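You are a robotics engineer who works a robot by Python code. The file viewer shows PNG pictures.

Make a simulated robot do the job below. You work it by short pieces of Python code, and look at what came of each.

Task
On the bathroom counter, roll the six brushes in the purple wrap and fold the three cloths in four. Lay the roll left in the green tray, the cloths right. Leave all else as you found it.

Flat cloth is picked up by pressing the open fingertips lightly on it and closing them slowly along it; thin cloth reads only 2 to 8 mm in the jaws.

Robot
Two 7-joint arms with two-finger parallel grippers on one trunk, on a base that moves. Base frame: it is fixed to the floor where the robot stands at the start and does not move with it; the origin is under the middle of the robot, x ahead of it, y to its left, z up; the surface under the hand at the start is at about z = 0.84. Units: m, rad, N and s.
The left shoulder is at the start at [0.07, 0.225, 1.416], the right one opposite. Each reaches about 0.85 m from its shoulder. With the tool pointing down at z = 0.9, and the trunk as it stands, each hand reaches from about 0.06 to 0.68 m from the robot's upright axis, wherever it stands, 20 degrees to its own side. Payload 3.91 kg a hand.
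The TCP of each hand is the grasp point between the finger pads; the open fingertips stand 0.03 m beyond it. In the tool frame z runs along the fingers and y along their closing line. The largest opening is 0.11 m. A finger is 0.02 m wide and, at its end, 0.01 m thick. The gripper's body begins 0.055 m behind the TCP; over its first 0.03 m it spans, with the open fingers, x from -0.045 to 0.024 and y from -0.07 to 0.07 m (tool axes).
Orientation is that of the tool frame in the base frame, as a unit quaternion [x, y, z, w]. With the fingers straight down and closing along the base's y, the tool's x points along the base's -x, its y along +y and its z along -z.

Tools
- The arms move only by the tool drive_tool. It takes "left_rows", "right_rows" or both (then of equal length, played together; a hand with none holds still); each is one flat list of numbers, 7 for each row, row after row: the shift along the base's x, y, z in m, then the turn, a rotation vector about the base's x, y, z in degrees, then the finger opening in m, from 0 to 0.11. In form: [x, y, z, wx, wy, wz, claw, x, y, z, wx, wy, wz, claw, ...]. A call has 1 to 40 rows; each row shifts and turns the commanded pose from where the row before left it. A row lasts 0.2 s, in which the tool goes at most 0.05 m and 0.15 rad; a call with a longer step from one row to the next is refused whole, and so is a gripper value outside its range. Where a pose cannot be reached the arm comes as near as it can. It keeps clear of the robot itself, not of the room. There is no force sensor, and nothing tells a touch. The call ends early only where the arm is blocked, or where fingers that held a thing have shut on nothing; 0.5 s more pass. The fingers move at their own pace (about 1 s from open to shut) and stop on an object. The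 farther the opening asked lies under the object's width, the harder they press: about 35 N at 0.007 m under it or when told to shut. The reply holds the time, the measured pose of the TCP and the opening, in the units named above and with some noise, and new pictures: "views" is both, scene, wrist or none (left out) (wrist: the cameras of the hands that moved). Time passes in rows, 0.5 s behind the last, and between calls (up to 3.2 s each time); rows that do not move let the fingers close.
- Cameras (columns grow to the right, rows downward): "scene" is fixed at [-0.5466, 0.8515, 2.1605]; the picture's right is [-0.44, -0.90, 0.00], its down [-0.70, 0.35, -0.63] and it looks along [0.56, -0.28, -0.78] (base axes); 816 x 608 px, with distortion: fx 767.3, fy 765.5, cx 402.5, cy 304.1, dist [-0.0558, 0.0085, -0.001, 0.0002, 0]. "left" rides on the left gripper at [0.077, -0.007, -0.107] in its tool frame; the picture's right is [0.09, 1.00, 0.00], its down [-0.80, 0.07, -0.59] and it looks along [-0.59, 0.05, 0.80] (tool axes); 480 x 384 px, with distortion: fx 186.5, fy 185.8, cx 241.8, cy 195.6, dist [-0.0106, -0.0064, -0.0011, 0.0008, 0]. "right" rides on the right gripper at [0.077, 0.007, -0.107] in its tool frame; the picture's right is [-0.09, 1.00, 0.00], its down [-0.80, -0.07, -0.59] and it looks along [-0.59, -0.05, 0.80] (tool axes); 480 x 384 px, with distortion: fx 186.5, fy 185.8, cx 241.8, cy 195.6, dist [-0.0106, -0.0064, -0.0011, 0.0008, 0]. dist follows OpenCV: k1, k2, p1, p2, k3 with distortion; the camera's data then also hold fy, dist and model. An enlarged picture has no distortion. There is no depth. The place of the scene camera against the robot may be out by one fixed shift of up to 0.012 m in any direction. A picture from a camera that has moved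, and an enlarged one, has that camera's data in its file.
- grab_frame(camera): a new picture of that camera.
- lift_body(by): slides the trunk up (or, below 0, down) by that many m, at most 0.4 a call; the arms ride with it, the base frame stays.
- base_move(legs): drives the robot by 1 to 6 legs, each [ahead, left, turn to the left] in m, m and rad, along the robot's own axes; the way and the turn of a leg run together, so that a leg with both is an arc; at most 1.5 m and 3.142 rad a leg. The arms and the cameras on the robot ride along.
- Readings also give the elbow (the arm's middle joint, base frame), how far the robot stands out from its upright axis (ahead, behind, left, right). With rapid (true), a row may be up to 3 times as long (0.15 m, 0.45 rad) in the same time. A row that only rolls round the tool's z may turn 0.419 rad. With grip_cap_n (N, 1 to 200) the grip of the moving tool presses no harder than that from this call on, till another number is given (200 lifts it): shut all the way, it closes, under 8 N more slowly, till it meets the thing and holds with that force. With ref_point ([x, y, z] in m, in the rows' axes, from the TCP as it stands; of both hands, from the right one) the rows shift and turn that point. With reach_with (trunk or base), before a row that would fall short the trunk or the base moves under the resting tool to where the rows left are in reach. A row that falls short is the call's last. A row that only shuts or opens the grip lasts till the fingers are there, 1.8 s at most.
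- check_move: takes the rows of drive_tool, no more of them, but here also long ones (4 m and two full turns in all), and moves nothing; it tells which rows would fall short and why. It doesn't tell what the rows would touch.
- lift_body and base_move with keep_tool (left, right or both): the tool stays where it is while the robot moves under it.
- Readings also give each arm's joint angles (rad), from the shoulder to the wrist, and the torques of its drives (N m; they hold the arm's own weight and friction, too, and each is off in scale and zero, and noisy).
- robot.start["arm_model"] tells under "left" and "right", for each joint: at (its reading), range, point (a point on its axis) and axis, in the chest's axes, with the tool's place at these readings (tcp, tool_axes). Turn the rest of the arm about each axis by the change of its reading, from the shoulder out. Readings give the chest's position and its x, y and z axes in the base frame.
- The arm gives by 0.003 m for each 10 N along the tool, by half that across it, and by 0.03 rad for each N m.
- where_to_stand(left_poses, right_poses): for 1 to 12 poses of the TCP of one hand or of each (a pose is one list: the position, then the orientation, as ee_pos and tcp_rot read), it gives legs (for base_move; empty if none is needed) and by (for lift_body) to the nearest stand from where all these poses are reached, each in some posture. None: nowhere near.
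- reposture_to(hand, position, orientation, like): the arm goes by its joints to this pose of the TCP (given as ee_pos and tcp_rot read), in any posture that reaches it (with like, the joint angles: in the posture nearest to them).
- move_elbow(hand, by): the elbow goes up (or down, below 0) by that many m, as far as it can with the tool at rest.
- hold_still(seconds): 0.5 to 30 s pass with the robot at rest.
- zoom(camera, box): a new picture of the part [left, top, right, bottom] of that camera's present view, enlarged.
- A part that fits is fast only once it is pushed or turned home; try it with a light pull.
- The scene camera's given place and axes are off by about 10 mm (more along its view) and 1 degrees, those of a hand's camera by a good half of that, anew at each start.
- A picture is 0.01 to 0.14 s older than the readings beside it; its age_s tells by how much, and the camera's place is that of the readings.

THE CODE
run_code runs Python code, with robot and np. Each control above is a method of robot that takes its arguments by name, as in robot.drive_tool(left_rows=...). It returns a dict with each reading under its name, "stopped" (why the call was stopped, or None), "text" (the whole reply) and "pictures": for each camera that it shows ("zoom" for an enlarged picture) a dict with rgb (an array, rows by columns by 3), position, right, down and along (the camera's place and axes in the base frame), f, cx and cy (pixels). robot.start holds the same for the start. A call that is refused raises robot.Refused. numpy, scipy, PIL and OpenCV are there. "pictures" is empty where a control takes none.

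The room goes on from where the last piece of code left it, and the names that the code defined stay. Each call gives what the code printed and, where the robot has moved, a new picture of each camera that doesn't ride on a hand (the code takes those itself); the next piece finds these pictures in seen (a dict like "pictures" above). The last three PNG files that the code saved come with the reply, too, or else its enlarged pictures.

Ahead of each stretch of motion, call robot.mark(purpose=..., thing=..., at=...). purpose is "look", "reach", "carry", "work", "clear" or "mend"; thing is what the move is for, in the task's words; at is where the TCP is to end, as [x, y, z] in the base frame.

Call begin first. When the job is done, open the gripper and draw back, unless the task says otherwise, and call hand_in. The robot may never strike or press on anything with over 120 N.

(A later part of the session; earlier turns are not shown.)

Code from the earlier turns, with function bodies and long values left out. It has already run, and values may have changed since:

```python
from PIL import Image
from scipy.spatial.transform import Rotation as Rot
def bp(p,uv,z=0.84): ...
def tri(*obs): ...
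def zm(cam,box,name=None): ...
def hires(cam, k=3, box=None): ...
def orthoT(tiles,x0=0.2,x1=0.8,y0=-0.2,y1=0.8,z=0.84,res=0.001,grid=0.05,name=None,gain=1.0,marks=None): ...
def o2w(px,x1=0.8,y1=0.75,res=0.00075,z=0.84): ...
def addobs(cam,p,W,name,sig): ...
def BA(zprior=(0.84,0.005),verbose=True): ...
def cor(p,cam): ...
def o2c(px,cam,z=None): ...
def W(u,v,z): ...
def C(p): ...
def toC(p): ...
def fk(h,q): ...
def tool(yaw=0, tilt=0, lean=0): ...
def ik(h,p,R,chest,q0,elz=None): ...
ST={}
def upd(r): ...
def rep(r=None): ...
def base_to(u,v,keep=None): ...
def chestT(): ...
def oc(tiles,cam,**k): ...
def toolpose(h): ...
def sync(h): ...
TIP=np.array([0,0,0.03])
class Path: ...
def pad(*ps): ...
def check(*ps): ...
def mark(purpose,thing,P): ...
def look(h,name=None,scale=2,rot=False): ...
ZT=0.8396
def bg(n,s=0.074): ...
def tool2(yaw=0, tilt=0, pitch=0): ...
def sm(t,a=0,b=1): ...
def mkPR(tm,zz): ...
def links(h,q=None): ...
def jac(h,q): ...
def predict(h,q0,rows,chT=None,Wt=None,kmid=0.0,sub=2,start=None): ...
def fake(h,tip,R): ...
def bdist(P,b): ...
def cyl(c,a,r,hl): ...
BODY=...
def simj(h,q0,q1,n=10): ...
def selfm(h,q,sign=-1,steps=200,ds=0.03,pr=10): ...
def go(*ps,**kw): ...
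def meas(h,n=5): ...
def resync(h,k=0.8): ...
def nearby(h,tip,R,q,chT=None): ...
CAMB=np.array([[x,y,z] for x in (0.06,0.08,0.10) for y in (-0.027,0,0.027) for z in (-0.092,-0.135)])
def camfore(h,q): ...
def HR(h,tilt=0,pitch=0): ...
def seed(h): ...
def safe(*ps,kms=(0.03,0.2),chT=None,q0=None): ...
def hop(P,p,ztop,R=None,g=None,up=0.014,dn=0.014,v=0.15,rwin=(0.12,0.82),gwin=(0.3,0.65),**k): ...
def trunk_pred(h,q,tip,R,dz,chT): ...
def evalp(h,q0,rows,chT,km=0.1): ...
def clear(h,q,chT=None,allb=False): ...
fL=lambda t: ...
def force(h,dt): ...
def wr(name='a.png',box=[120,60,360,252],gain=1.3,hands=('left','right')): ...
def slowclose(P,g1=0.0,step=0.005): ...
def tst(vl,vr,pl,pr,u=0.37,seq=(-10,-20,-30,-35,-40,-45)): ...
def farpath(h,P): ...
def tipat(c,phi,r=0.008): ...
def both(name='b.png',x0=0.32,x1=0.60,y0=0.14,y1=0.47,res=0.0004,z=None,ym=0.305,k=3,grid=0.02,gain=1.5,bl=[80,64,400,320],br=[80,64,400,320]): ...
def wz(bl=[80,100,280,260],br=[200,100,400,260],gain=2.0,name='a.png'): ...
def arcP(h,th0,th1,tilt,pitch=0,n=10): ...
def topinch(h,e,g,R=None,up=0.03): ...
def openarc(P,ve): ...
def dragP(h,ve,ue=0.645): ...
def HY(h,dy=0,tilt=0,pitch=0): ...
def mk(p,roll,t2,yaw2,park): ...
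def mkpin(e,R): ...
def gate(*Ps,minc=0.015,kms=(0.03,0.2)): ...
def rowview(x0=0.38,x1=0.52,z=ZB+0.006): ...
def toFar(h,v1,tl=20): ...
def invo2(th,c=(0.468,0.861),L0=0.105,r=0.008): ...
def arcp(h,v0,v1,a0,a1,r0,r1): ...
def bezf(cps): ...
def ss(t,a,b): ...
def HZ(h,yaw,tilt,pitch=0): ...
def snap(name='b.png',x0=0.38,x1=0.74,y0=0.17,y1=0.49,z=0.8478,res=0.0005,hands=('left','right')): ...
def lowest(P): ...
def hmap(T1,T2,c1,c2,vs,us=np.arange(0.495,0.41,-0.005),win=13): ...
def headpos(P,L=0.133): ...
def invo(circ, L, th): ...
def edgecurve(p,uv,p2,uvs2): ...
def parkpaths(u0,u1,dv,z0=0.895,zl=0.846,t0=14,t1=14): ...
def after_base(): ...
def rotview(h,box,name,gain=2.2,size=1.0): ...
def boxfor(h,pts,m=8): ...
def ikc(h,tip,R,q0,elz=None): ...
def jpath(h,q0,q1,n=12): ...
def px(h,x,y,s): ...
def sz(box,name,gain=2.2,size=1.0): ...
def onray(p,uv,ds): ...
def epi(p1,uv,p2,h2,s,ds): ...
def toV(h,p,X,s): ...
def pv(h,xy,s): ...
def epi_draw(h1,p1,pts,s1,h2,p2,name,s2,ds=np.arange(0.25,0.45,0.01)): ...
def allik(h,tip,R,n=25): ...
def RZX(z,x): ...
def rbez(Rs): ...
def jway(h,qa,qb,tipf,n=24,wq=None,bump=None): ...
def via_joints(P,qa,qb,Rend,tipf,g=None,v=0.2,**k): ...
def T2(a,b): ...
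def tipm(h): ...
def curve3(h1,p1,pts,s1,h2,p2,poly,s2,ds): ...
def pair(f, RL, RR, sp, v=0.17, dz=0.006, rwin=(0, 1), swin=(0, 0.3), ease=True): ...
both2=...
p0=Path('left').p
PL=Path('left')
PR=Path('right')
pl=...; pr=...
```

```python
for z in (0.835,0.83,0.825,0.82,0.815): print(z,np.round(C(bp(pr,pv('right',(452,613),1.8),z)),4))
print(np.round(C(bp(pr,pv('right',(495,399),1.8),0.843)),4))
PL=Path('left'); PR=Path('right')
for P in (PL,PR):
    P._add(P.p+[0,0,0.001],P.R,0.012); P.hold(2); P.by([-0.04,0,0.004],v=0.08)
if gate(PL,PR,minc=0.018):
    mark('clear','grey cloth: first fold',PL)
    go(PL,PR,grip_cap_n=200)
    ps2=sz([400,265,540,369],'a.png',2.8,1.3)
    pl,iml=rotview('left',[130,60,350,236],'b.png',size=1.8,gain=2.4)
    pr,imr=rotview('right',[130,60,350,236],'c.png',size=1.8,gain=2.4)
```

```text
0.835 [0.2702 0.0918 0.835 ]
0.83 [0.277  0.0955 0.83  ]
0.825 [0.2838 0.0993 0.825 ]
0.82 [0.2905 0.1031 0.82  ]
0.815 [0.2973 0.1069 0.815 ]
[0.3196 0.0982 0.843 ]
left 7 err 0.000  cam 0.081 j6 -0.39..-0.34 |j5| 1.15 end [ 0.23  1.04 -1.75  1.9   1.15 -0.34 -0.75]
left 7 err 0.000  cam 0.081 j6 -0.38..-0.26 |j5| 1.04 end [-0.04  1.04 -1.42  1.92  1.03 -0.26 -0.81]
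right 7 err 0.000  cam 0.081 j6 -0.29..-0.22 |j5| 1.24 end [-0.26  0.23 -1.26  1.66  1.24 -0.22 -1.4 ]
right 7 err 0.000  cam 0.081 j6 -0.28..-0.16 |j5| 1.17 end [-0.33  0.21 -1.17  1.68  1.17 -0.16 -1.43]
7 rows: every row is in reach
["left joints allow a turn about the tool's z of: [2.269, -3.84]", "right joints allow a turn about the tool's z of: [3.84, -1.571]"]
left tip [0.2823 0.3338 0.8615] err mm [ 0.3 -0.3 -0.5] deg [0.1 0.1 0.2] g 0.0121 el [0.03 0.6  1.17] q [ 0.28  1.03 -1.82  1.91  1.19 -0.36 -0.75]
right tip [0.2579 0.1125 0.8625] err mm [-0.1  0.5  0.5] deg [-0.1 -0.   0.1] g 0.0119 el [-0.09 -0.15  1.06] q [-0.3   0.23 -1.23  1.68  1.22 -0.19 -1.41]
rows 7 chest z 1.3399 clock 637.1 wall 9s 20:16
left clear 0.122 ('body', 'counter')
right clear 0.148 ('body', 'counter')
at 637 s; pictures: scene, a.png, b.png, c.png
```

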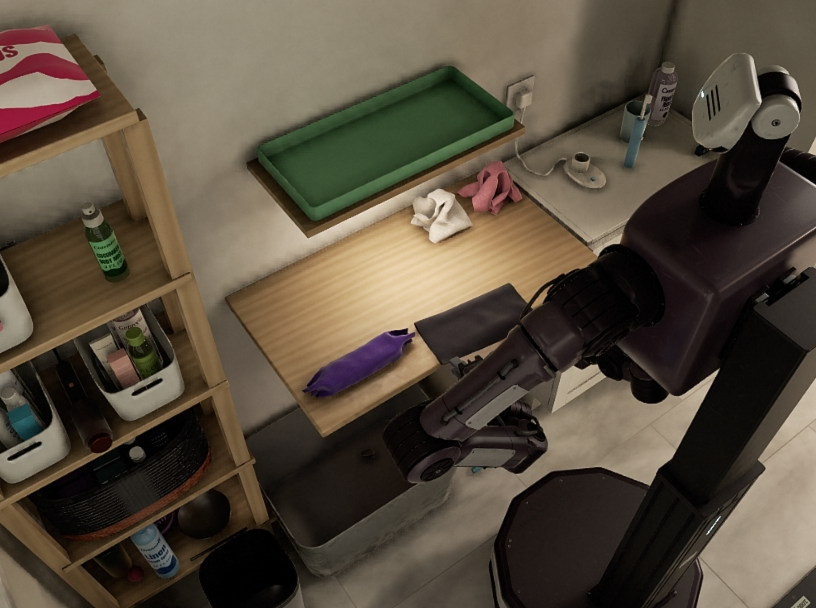

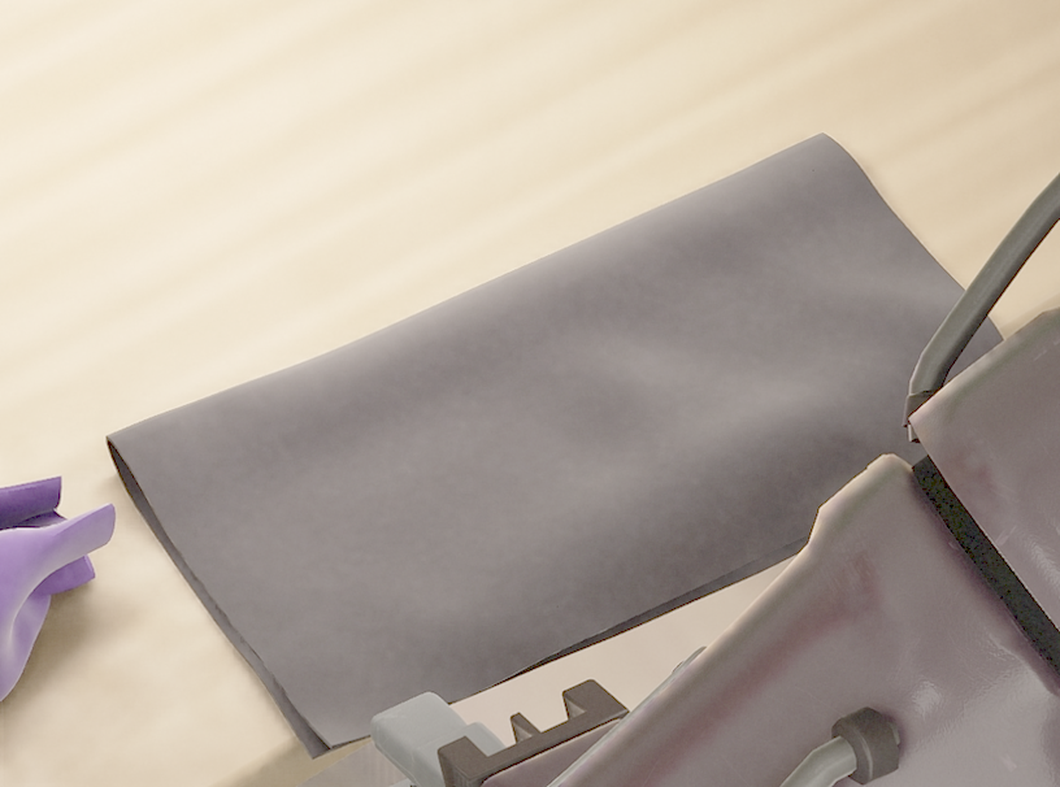

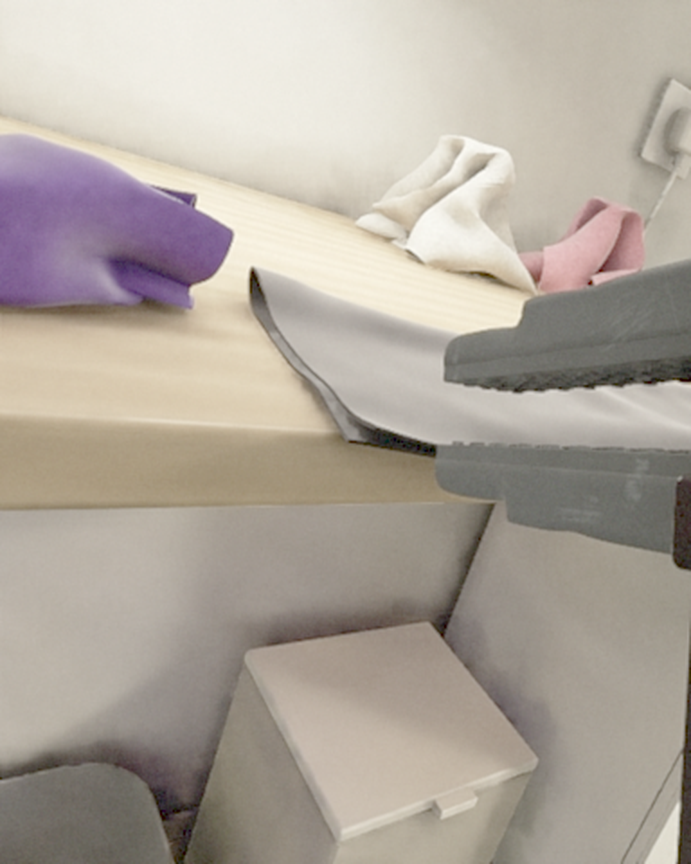

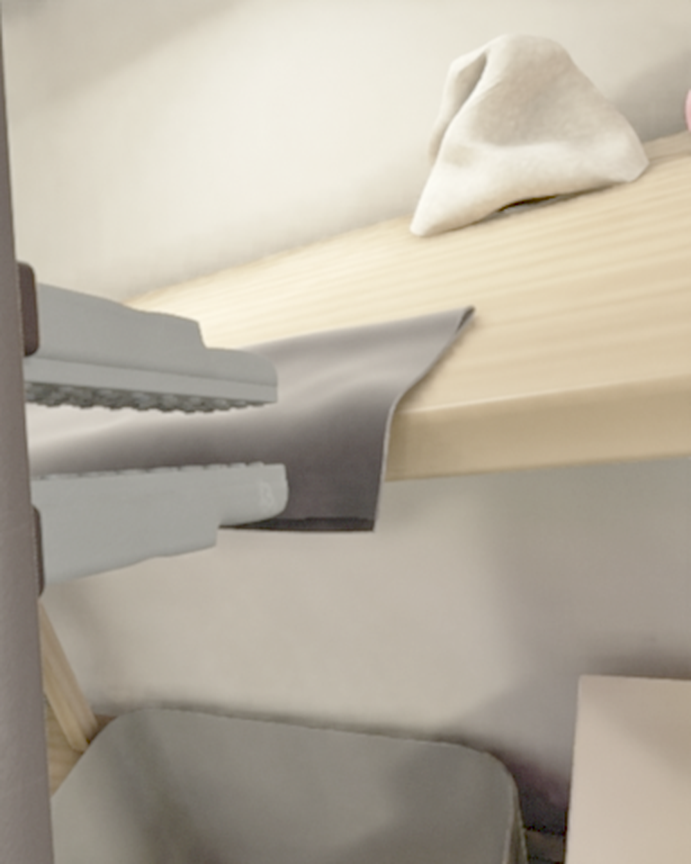

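```python
for xy in [(472,312),(440,355),(400,402)]: print('R',np.round(C(bp(pr,pv('right',xy,1.8),0.843)),4))
for xy in [(250,300),(300,375),(347,441)]: print('L',np.round(C(bp(pl,pv('left',xy,1.8),0.842)),4))
for xy in [(108,440),(822,133),(900,225),(1000,335),(313,757)]: print('S',np.round(C(bp(ps2,pv('scene',xy,1.3),0.845)),4))
def lean(R,deg): return Rot.from_euler('x',deg,degrees=True)*R   # >0: fingers point to +v
cT=chestT()
for h,yaw in (('left',-90),('left',90),('right',90),('right',-90)):
    q0=np.array(ST[h+'_joint angles']); P=Path(h); Rg=lean(HZ(h,yaw,0,0),4); Rg=Rot.from_euler('y',-4,degrees=True)*Rg
    P.curve(bezf([P.p,P.p+[0.02,0,0.04],(0.342,0.10,0.90),(0.342,0.10,0.84)]),Rg,0.032,rwin=(0,0.8)); n1=len(P.rows)
    P.curve(bezf([P.p,(0.342,0.12,0.96),(0.36,0.29,0.96),(0.365,0.33,0.855)]),lean(Rg,-24))
    for km in (0.03,0.2):
        Q,s=evalp(h,q0,P.rows,cT,km); print(h,yaw,n1,len(P.rows),s,np.round(Q[n1-1],2),np.round(Q[-1],2))
```

```text
R [0.3955 0.0886 0.843 ]
R [0.3535 0.0919 0.843 ]
R [0.3182 0.0963 0.843 ]
L [0.4122 0.3356 0.842 ]
L [0.3457 0.3447 0.842 ]
L [0.306  0.3493 0.842 ]
S [0.4273 0.3308 0.845 ]
S [0.3976 0.0902 0.845 ]
S [0.3567 0.0946 0.845 ]
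S [0.308  0.0983 0.845 ]
S [0.3047 0.349  0.845 ]
left -90 15 25 err 0.000  cam 0.081 j6 -0.81..-0.08 |j5| 1.43 [ 1.08  0.08 -1.63  1.26 -1.36 -0.52 -0.4 ] [ 0.94  1.   -1.44  1.65 -0.94 -0.08 -1.05]
left -90 15 25 err 0.000  cam 0.081 j6 -0.87..-0.10 |j5| 1.42 [ 1.1   0.08 -1.65  1.27 -1.35 -0.5  -0.39] [ 0.89  1.   -1.37  1.65 -0.97 -0.1  -1.07]
left 90 16 26 err 0.073  cam 0.030 j6 -1.83..-0.41 |j5| 1.47 [ 0.2  -0.03 -0.79  1.49  0.25 -1.65  0.54] [ 0.05 -0.33  0.39  1.73  0.14 -1.72 -0.5 ]
left 90 16 26 err 0.061  cam 0.030 j6 -1.88..-0.39 |j5| 1.47 [ 0.19 -0.03 -0.77  1.49  0.19 -1.65  0.58] [ 0.05 -0.33  0.39  1.73  0.15 -1.72 -0.5 ]
right 90 16 26 err 0.211 shel -0.000(fore,r26) cam 0.042 j6 -2.01..-0.24 |j5| 1.47 [ 0.05 -0.07 -0.33  1.59 -0.77 -1.58 -2.05] [ 1.02 -0.4   0.12  0.19 -1.47 -2.01 -0.95]
right 90 16 26 err 0.403 coun 0.000(body,r26) vani 0.026(body,r26) cam 0.069 j6 -2.01..-0.23 |j5| 1.47 [ 0.09 -0.09 -0.29  1.55 -1.03 -1.58 -1.82] [ 0.26 -0.35  0.79  1.19 -0.9  -2.01 -1.5 ]
right -90 16 26 err 0.959 shel 0.049(body,r21) coun 0.059(body,r25) cam 0.025 j6 -2.01..1.29 |j5| 1.47 [ 2.28 -0.4   2.57  2.51 -0.   -0.87  3.  ] [ 2.97 -0.4   2.57  2.51 -1.12  0.37  3.  ]
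right -90 16 26 err 0.740 coun 0.000(body,r26) cam 0.079 j6 -1.53..1.43 |j5| 1.47 [ 2.05 -0.4   2.57  2.19  0.39 -0.24 -2.33] [ 0.97 -0.4   2.33  0.03  1.01  1.43 -1.19]
at 637 s; pictures: none, as the robot has not moved
```

```python
Rg=Rot.from_euler('z',-6,degrees=True)*Rot.from_euler('y',-1.5,degrees=True)*lean(HZ('left',-90,0,0),4.5)
PL=Path('left'); PL.curve(bezf([PL.p,PL.p+[0.01,-0.01,0.05],(0.33,0.13,0.92),(0.341,0.103,0.89),(0.341,0.103,0.852)]),Rg,0.024,rwin=(0,0.8),gwin=(0,0.3))
PR=Path('right'); PR.curve(bezf([PR.p,PR.p+[0,-0.08,0.02],(0.33,-0.07,0.91)]),HZ('right',0,45,25),0.03,v=0.25)
print(len(PL.rows),len(PR.rows),lowest(PL))
def handsep(PL,PR):
    n=max(len(PL.rows),len(PR.rows)); out=[]
    for i in range(n):
        a=PL.rows[min(i,len(PL.rows)-1)] if PL.rows else (PL.p,PL.R); b=PR.rows[min(i,len(PR.rows)-1)] if PR.rows else (PR.p,PR.R)
        def pts(r,sg):
            X=np.vstack([BODY,CAMB*[1,1,1],[[x,y,z] for x in (-0.01,0.01) for y in (-0.025,0.025) for z in (-0.03,0,0.03)],[[0.05*np.cos(t),0.05*np.sin(t),z] for t in np.arange(0,6.28,0.8) for z in (-0.13,-0.17,-0.21,-0.25)]]); return r[1].apply(X-TIP)+r[0]
        out.append(np.linalg.norm(pts(a,1)[:,None]-pts(b,-1)[None],axis=2).min())
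    return np.round(out,3)
print(handsep(PL,PR))
ok=gate(PL,PR,minc=0.018)
```

```text
16 7 [12, 20, 28, 34, 40, 45, 49, 51, 53, 53, 52, 50, 48, 42, 27, 10]
[0.161 0.187 0.213 0.233 0.249 0.254 0.243 0.219 0.195 0.173 0.154 0.138 0.124 0.11  0.091 0.086]
left 16 err 0.000  cam 0.081 j6 -0.83..-0.37 |j5| 1.41 end [ 1.15  0.07 -1.68  1.28 -1.37 -0.41 -0.47]
left 16 err 0.000  cam 0.081 j6 -0.88..-0.29 |j5| 1.39 end [ 1.23  0.06 -1.8   1.3  -1.31 -0.31 -0.41]
right 7 err 0.000  cam 0.081 j6 -0.50..-0.25 |j5| 1.16 end [-0.11  1.32 -0.82  2.13  0.07 -0.29 -0.25]
right 7 err 0.000  cam 0.081 j6 -0.49..-0.24 |j5| 1.15 end [-0.14  1.31 -0.79  2.13  0.07 -0.29 -0.25]
16 rows: every row is in reach
at 637 s; pictures: scene
```

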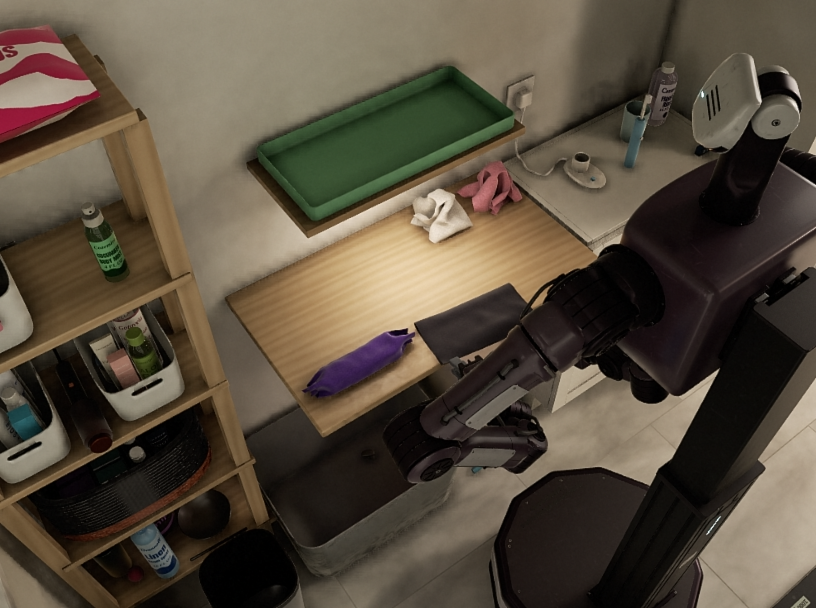

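```python
PL=Path('left'); PL.curve(bezf([PL.p,PL.p+[0.01,-0.01,0.05],(0.33,0.13,0.92),(0.341,0.103,0.89),(0.341,0.103,0.852)]),Rg,0.024,rwin=(0,0.8),gwin=(0,0.3))
PR=Path('right'); PR.curve(bezf([PR.p,PR.p+[0.0,-0.08,0.04],(0.40,-0.06,0.92)]),HZ('right',0,35,3),0.03,v=0.25)
print(handsep(PL,PR).min())
if gate(PL,PR,minc=0.018):
    mark('reach','grey cloth: right short side',PL)
    go(PL,PR,grip_cap_n=200)
    pl,iml=rotview('left',[140,60,340,220],'b.png',size=1.8,gain=2.2)
    Image.fromarray(oc(hires('left',2),'left',x0=0.27,x1=0.45,y0=0.02,y1=0.26,z=ZT+0.002,res=0.0003,grid=0.02,gain=1.8)).save('c.png')
```

```text
0.04
left 16 err 0.000  cam 0.081 j6 -0.83..-0.37 |j5| 1.41 end [ 1.15  0.07 -1.68  1.28 -1.37 -0.41 -0.47]
left 16 err 0.000  cam 0.081 j6 -0.88..-0.29 |j5| 1.39 end [ 1.23  0.06 -1.8   1.3  -1.31 -0.31 -0.41]
right 7 err 0.000  cam 0.080 j6 -1.14..-0.28 |j5| 1.19 end [-0.22  0.36 -0.19  2.06 -0.34 -1.14 -0.86]
right 7 err 0.000  cam 0.079 j6 -1.12..-0.27 |j5| 1.18 end [-0.19  0.43 -0.22  2.06 -0.41 -1.12 -0.73]
16 rows: every row is in reach
["left joints allow a turn about the tool's z of: [3.142, -3.491]", "right joints allow a turn about the tool's z of: [1.571, -3.316]"]
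left tip [0.3415 0.1032 0.8524] err mm [0.4 0.2 0.4] deg [-0.1 -0.1  0.1] g 0.024 el [0.28 0.35 1.25] q [ 1.28  0.05 -1.86  1.34 -1.27 -0.27 -0.36]
right tip [ 0.4008 -0.0595  0.9199] err mm [ 0.8  0.6 -0. ] deg [-0.2  0.1 -0. ] g 0.0299 el [-0.06 -0.2   1.06] q [-0.24  0.35 -0.19  2.08 -0.31 -1.14 -0.9 ]
rows 16 chest z 1.3396 clock 641.6 wall 7s 20:19
left clear 0.093 ('j5', 'shelf')
right clear 0.111 ('body', 'counter')
at 642 s; pictures: scene, b.png, c.png
```

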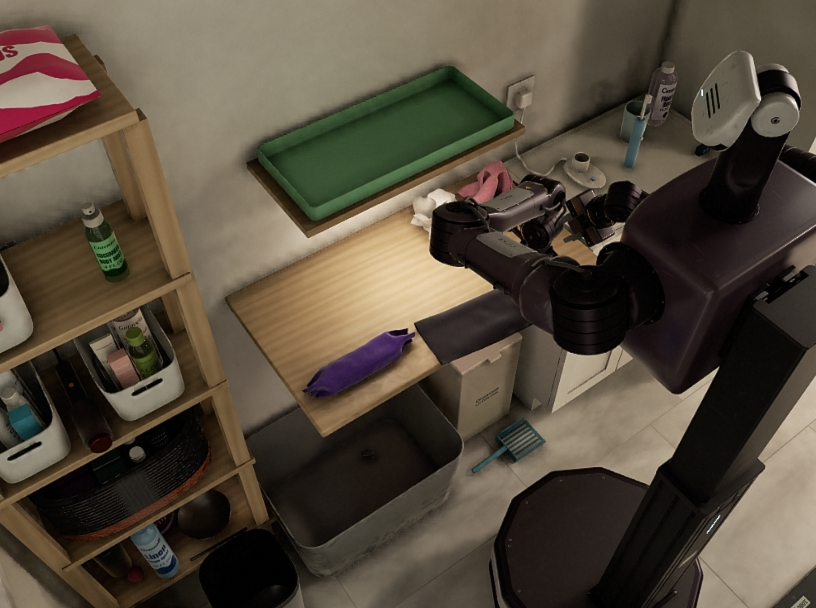

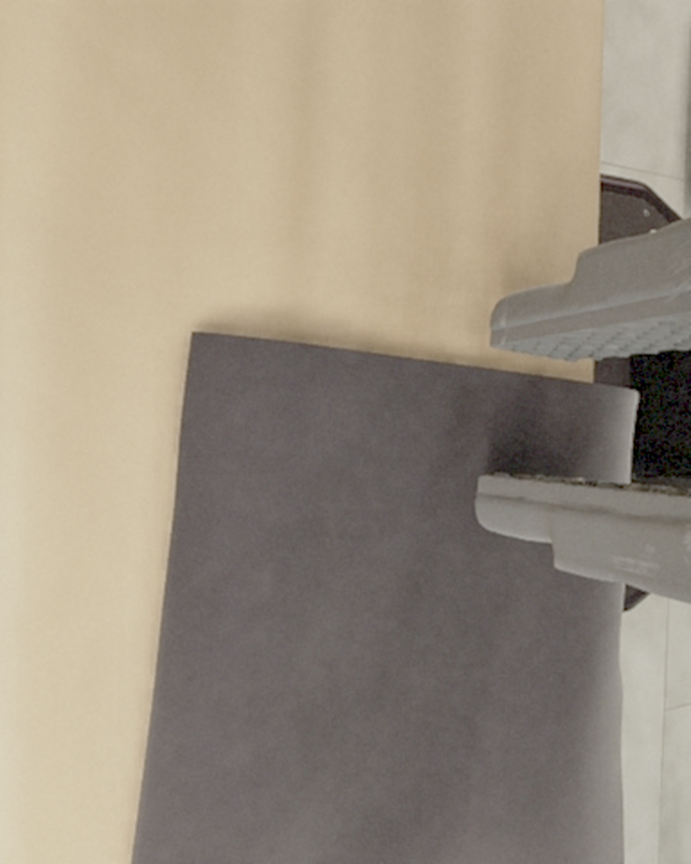

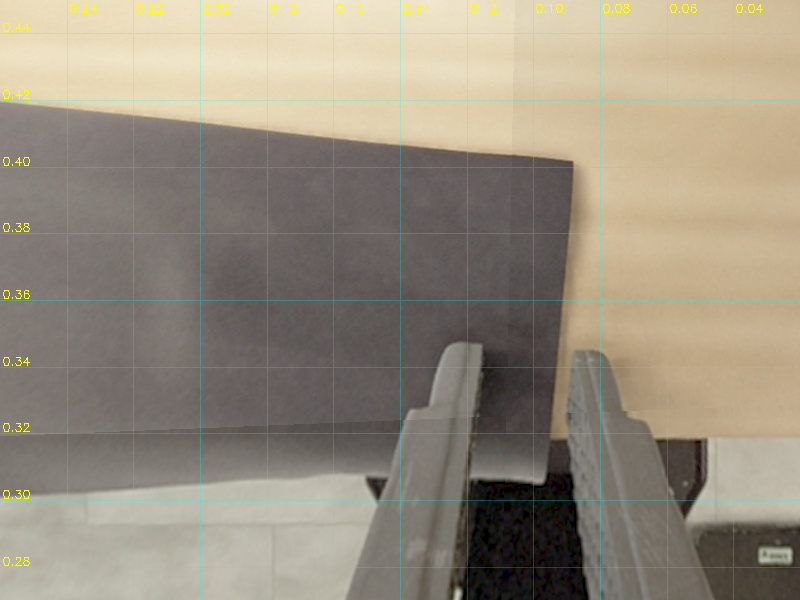

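```python
PL=Path('left'); PL.line((0.3405,0.102,0.8393),v=0.05)
mark('reach','grey cloth: right short side',PL)
go(PL); PL=Path('left'); PL.grip(0.0); go(PL,grip_cap_n=20)
pl,iml=rotview('left',[170,100,310,212],'b.png',size=1.8,gain=2.2)
```

```text
["left joints allow a turn about the tool's z of: [2.967, -3.491]"]
left tip [0.3411 0.1022 0.8418] err mm [0.6 0.1 2.5] deg [ 0.  -0.1  0. ] g 0.024 el [0.27 0.34 1.24] q [ 1.26  0.04 -1.88  1.31 -1.25 -0.27 -0.38]
rows 3 chest z 1.3398 clock 642.5 wall 3s 20:19
left clear 0.083 ('body', 'counter')
["left joints allow a turn about the tool's z of: [2.967, -3.491]"]
left tip [0.3413 0.0999 0.8441] err mm [ 0.7 -2.1  4.8] deg [-0.1 -0.2 -0.3] g 0.0055 el [0.28 0.34 1.25] q [ 1.27  0.04 -1.87  1.31 -1.25 -0.27 -0.38]
rows 1 chest z 1.3398 clock 644.4 wall 7s 20:19
left clear 0.086 ('body', 'counter')
at 644 s; pictures: scene, b.png
```

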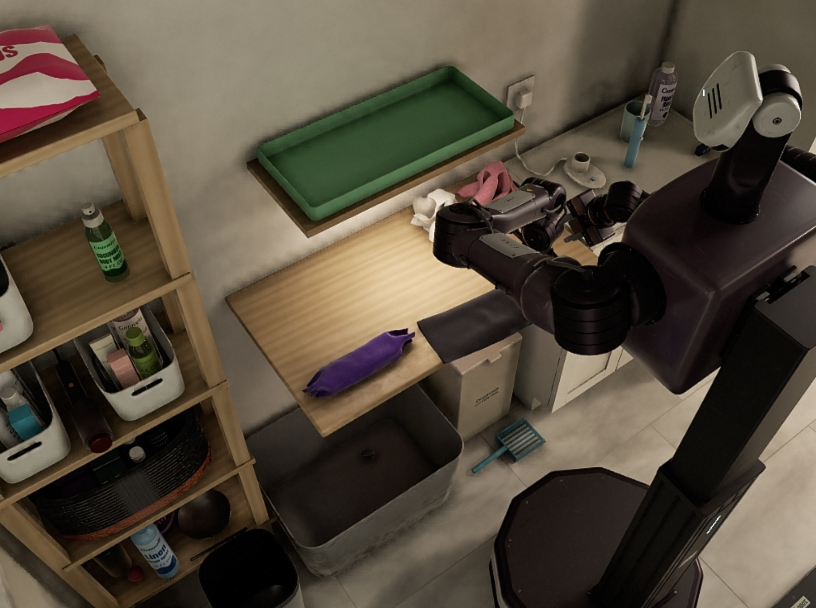

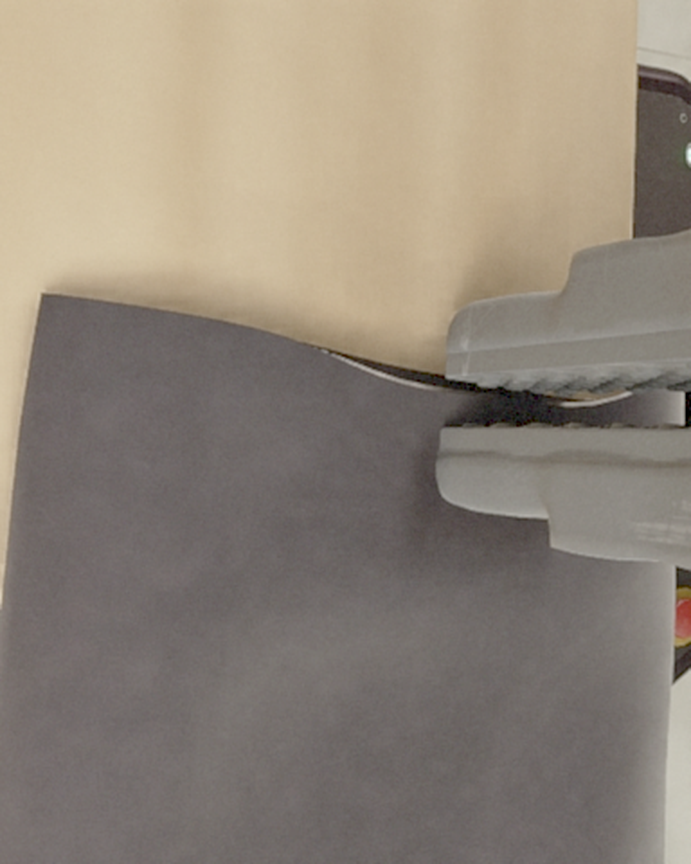

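```python
pl,iml=rotview('left',[205,150,275,206],'b.png',size=2,gain=2.8)
pr,imr=rotview('right',[0,60,240,252],'c.png',size=1.6,gain=2.2); print(ST['left_grip_width'])
```

```text
0.0055
at 644 s; pictures: b.png, c.png
```

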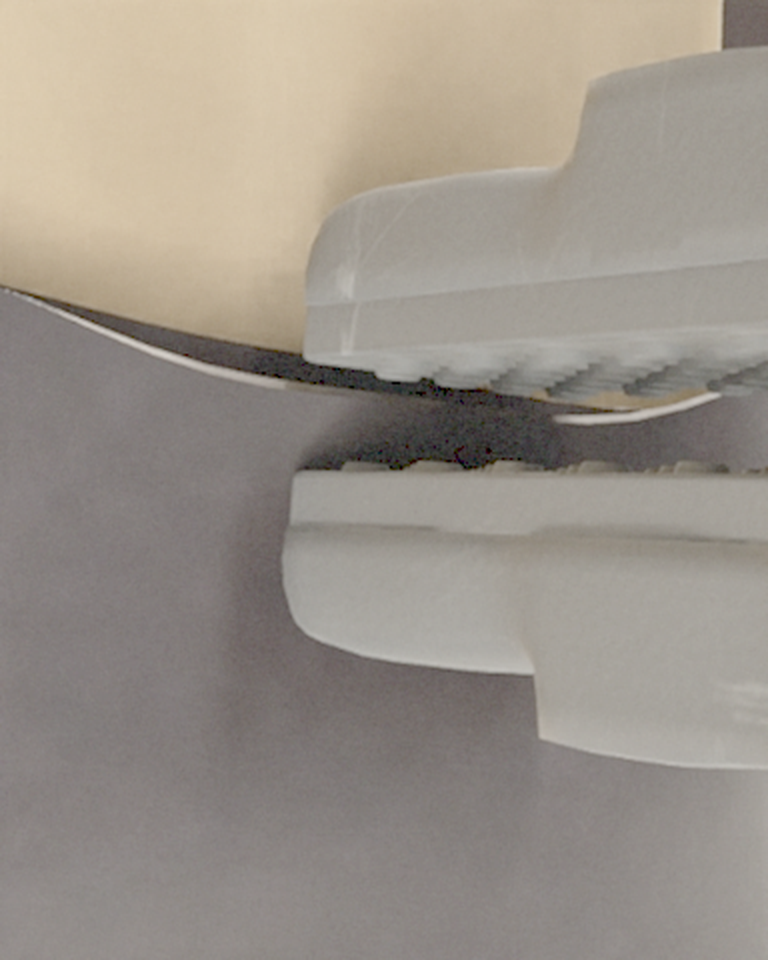

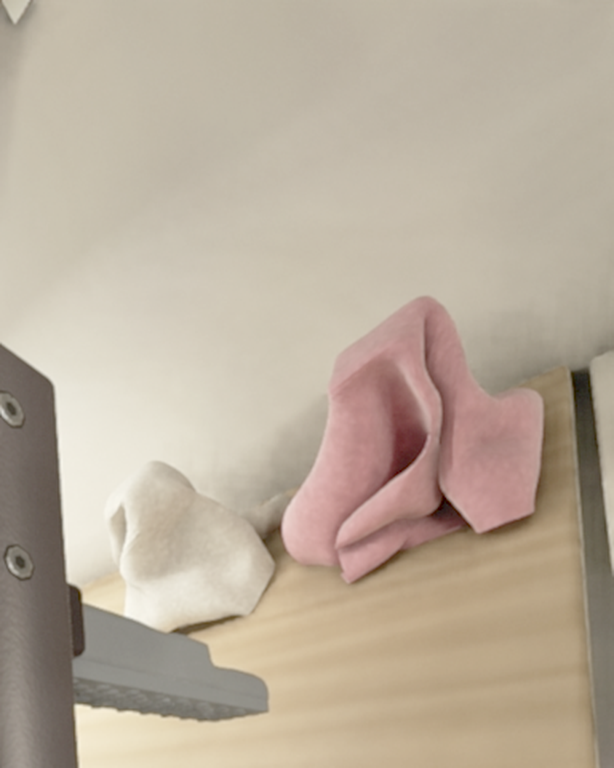

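```python
PL=Path('left'); PL.by([0,0,0.014],v=0.04)
mark('work','grey cloth: second fold',PL)
go(PL)
pl,iml=rotview('left',[180,110,300,206],'b.png',size=2,gain=2.6)
```

```text
["left joints allow a turn about the tool's z of: [3.142, -3.491]"]
left tip [0.3407 0.1018 0.8533] err mm [ 0.1 -0.2  0. ] deg [ 0.  -0.2 -0.2] g 0.0018 el [0.28 0.34 1.25] q [ 1.28  0.05 -1.86  1.35 -1.27 -0.27 -0.36]
rows 4 chest z 1.3396 clock 645.8 wall 6s 20:20
left clear 0.094 ('j5', 'shelf')
at 646 s; pictures: scene, b.png
```

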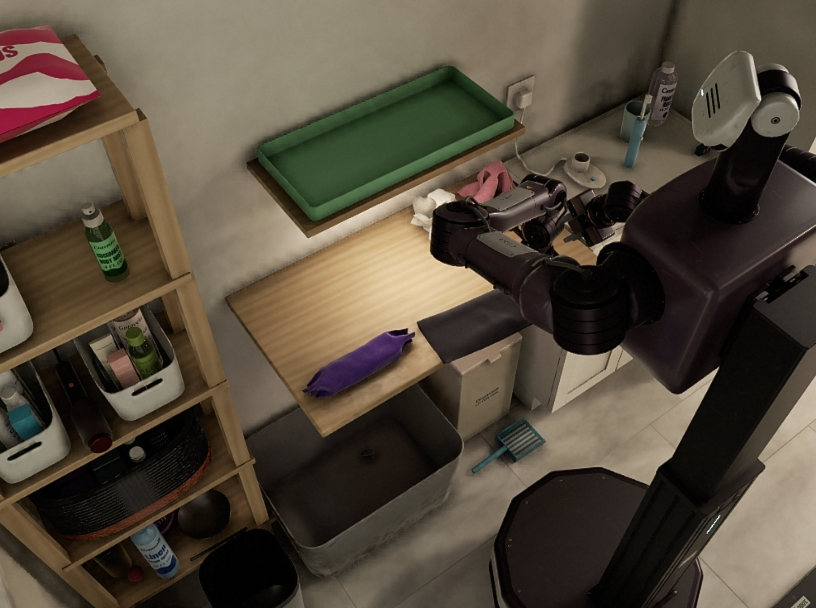

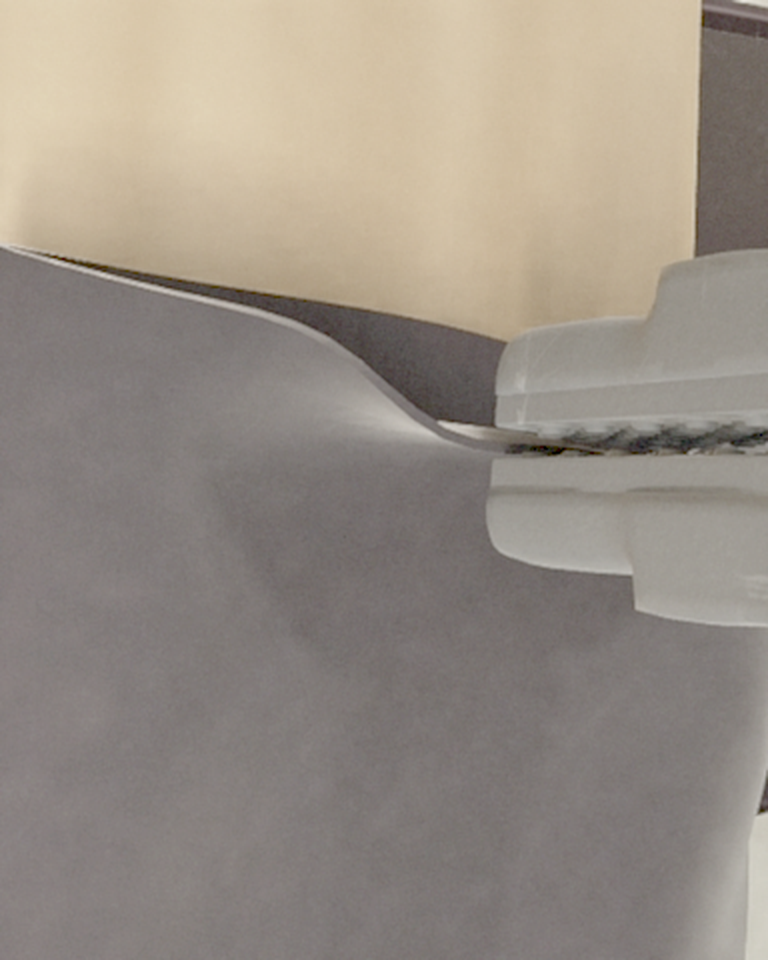

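```python
for xy in [(100,262),(250,290),(400,315),(495,340)]: print(np.round(C(bp(pl,pv('left',xy,2),0.841)),4))
Rg2=Rot.from_euler('z',-6,degrees=True)*Rot.from_euler('y',-1.5,degrees=True)*lean(HZ('left',-90,0,0),4.0)
PL=Path('left'); PL._add(PL.p+[0,0,-0.002],Rg2,0.046); PL.hold(1); PL.line((0.3425,0.105,0.850),v=0.05)
mark('mend','grey cloth: right short side',PL)
go(PL,grip_cap_n=200)
pl,iml=rotview('left',[170,100,310,212],'b.png',size=2,gain=2.6)
Image.fromarray(oc(hires('left',2),'left',x0=0.29,x1=0.43,y0=0.04,y1=0.18,z=ZT+0.0015,res=0.0002,grid=0.01,gain=2.0)).save('c.png')
```

```text
[0.3872 0.0825 0.841 ]
[0.3725 0.0844 0.841 ]
[0.356  0.0863 0.841 ]
[0.3444 0.0886 0.841 ]
["left joints allow a turn about the tool's z of: [3.142, -3.491]"]
left tip [0.3431 0.1052 0.8496] err mm [ 0.6  0.1 -0.4] deg [ 0.2  0.1 -0.2] g 0.0458 el [0.28 0.35 1.25] q [ 1.28  0.06 -1.86  1.34 -1.26 -0.26 -0.38]
rows 4 chest z 1.3396 clock 647.1 wall 4s 20:21
left clear 0.089 ('j5', 'shelf')
at 647 s; pictures: scene, b.png, c.png
```

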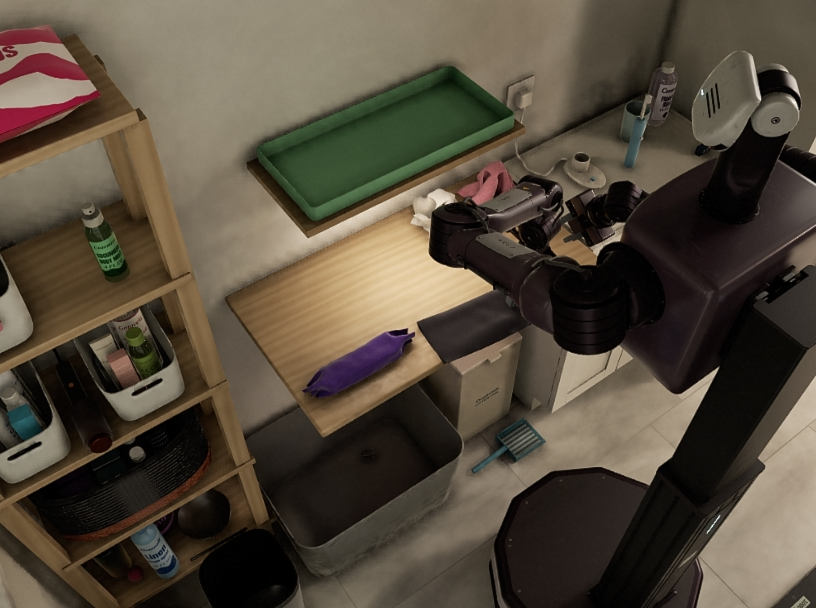

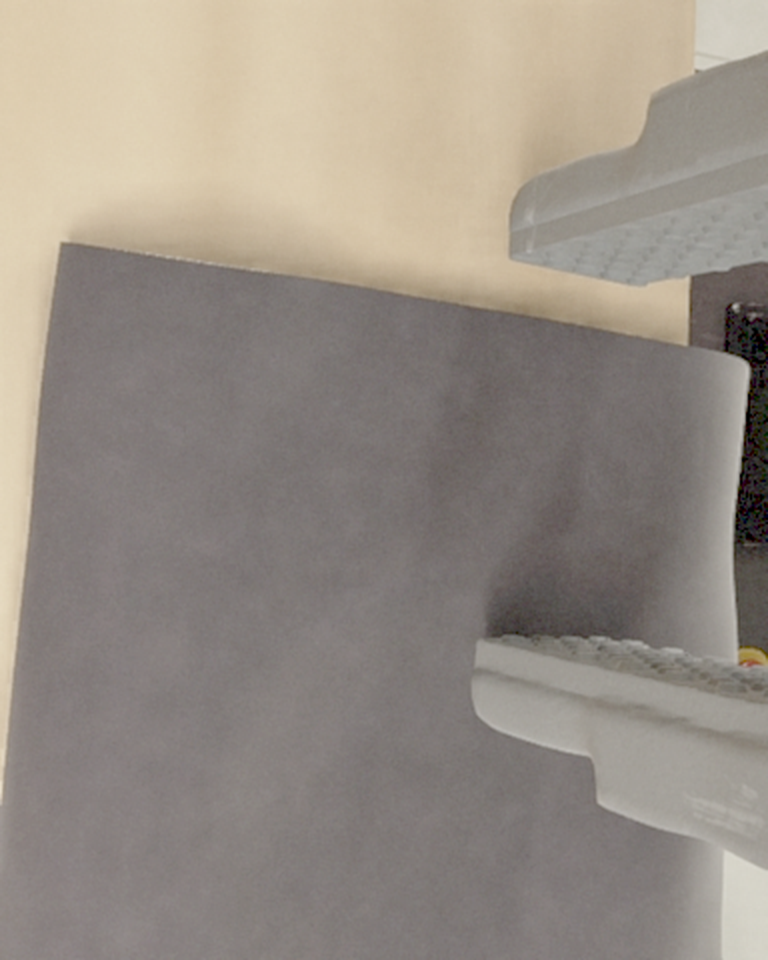

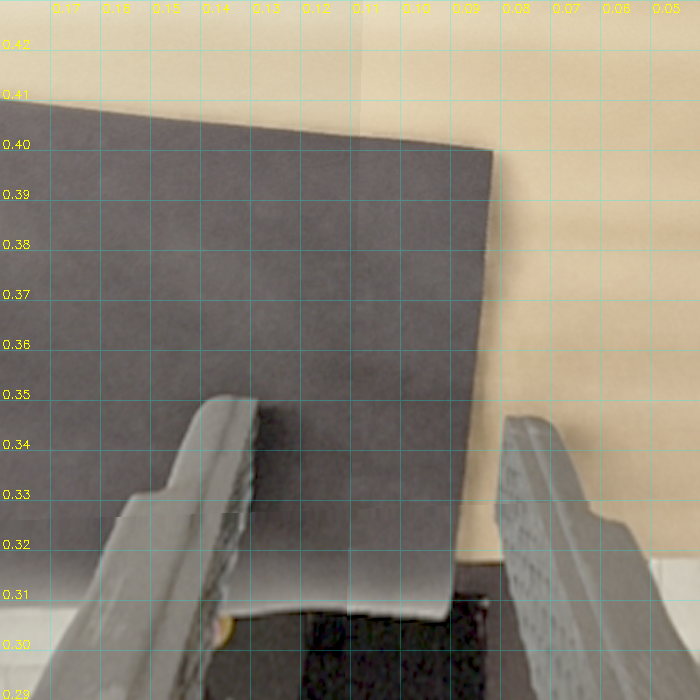

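```python
Rg2=Rot.from_euler('z',-6,degrees=True)*Rot.from_euler('y',-1.0,degrees=True)*lean(HZ('left',-90,0,0),3.2)
PL=Path('left'); PL.line((0.343,0.107,0.8398),Rg2,v=0.05); PL.hold(1); PL.grip(0.028)
mark('reach','grey cloth: right short side',PL)
go(PL,grip_cap_n=20)
pl,iml=rotview('left',[180,110,300,206],'b.png',size=2,gain=2.6)
```

```text
["left joints allow a turn about the tool's z of: [2.967, -3.491]"]
left tip [0.3434 0.1063 0.8412] err mm [ 0.5 -0.5  1.5] deg [-0.2  0.1 -0.2] g 0.0279 el [0.27 0.35 1.24] q [ 1.26  0.07 -1.87  1.33 -1.23 -0.26 -0.41]
rows 5 chest z 1.3396 clock 649.3 wall 7s 20:22
left clear 0.084 ('body', 'counter')
at 649 s; pictures: scene, b.png
```

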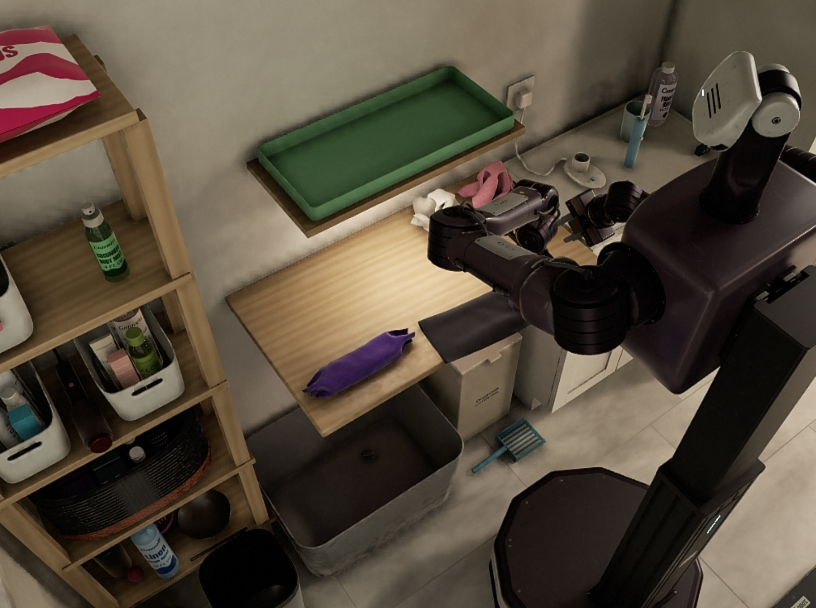

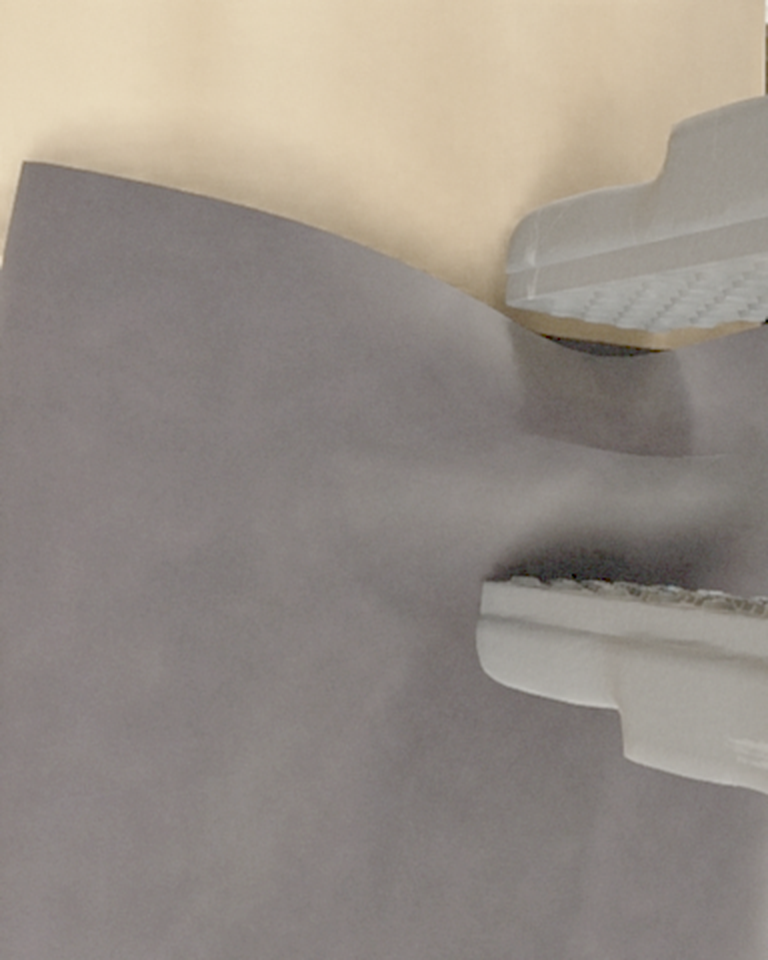

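```python
PL=Path('left'); PL.grip(0.0)
go(PL,grip_cap_n=25)
pl,iml=rotview('left',[180,110,300,206],'b.png',size=2,gain=2.6)
```

```text
["left joints allow a turn about the tool's z of: [2.967, -3.491]"]
left tip [0.3442 0.1062 0.8422] err mm [ 1.1 -1.   2.4] deg [ 0.4 -0.2  0.2] g 0.0031 el [0.27 0.35 1.24] q [ 1.26  0.06 -1.87  1.32 -1.24 -0.26 -0.4 ]
rows 1 chest z 1.3397 clock 652.1 wall 10s 20:22
left clear 0.085 ('body', 'counter')
at 652 s; pictures: scene, b.png
```

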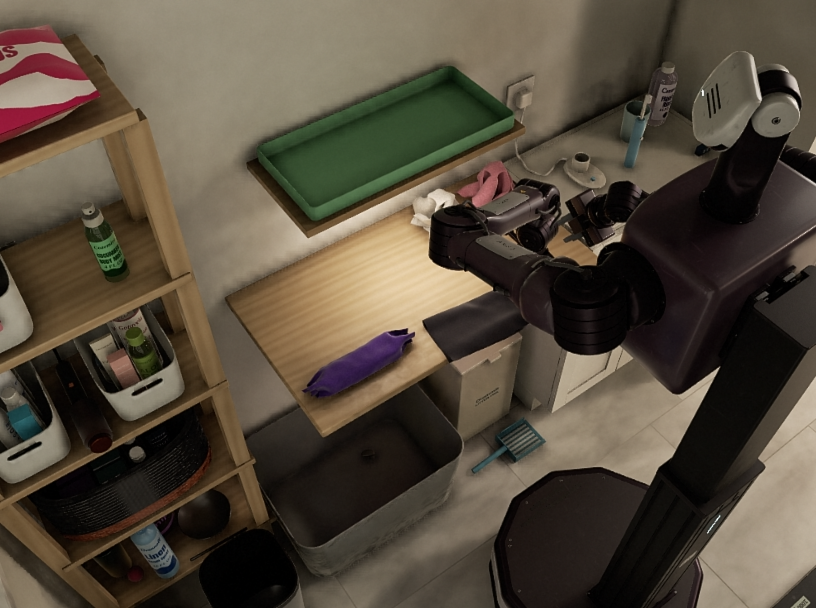

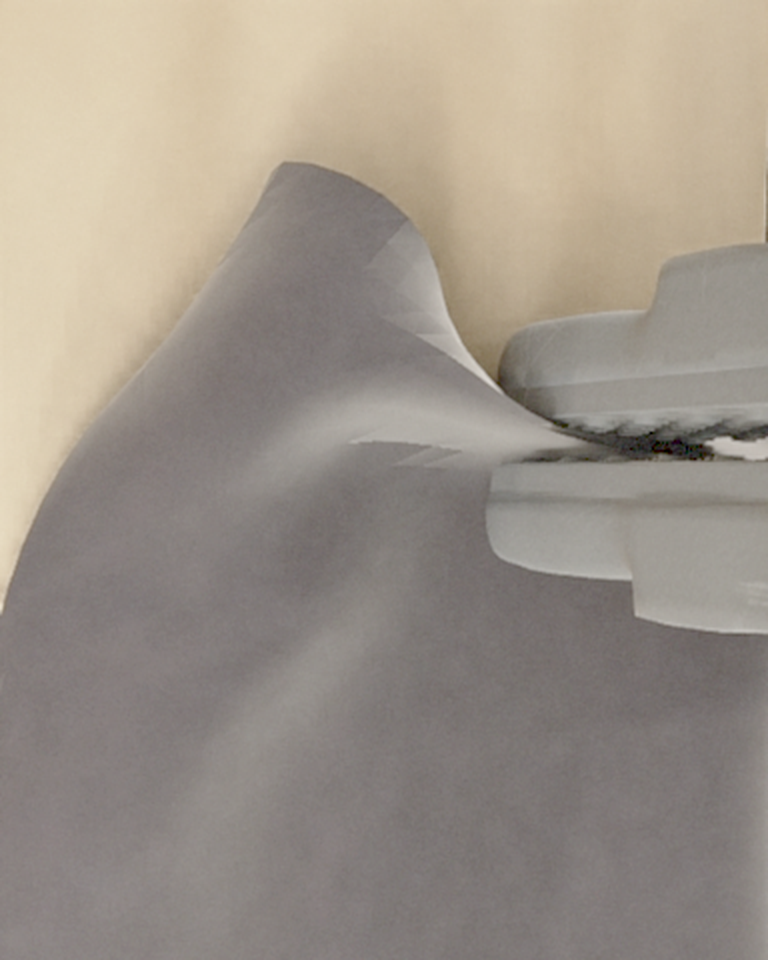

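```python
PL=Path('left'); PL.curve(bezf([PL.p,PL.p+[0,0.0,0.025],(0.346,0.122,0.892)]),lean(Rg2,-5),v=0.08)
mark('work','grey cloth: second fold',PL)
go(PL)
pl,iml=rotview('left',[130,50,350,226],'b.png',size=1.8,gain=2.4)
ps2=sz([400,265,540,369],'a.png',2.8,1.1)
pr,imr=rotview('right',[200,90,480,314],'c.png',size=1.6,gain=2.2)
```

```text
["left joints allow a turn about the tool's z of: [2.967, -3.491]"]
left tip [0.3461 0.1222 0.892 ] err mm [ 0.1 -0.   0. ] deg [ 0.5 -0.1 -0.2] g 0.0029 el [0.28 0.4  1.27] q [ 1.34  0.23 -1.79  1.54 -1.26 -0.24 -0.38]
rows 5 chest z 1.3396 clock 653.5 wall 6s 20:23
left clear 0.087 ('j5', 'shelf')
at 654 s; pictures: scene, b.png, a.png, c.png
```

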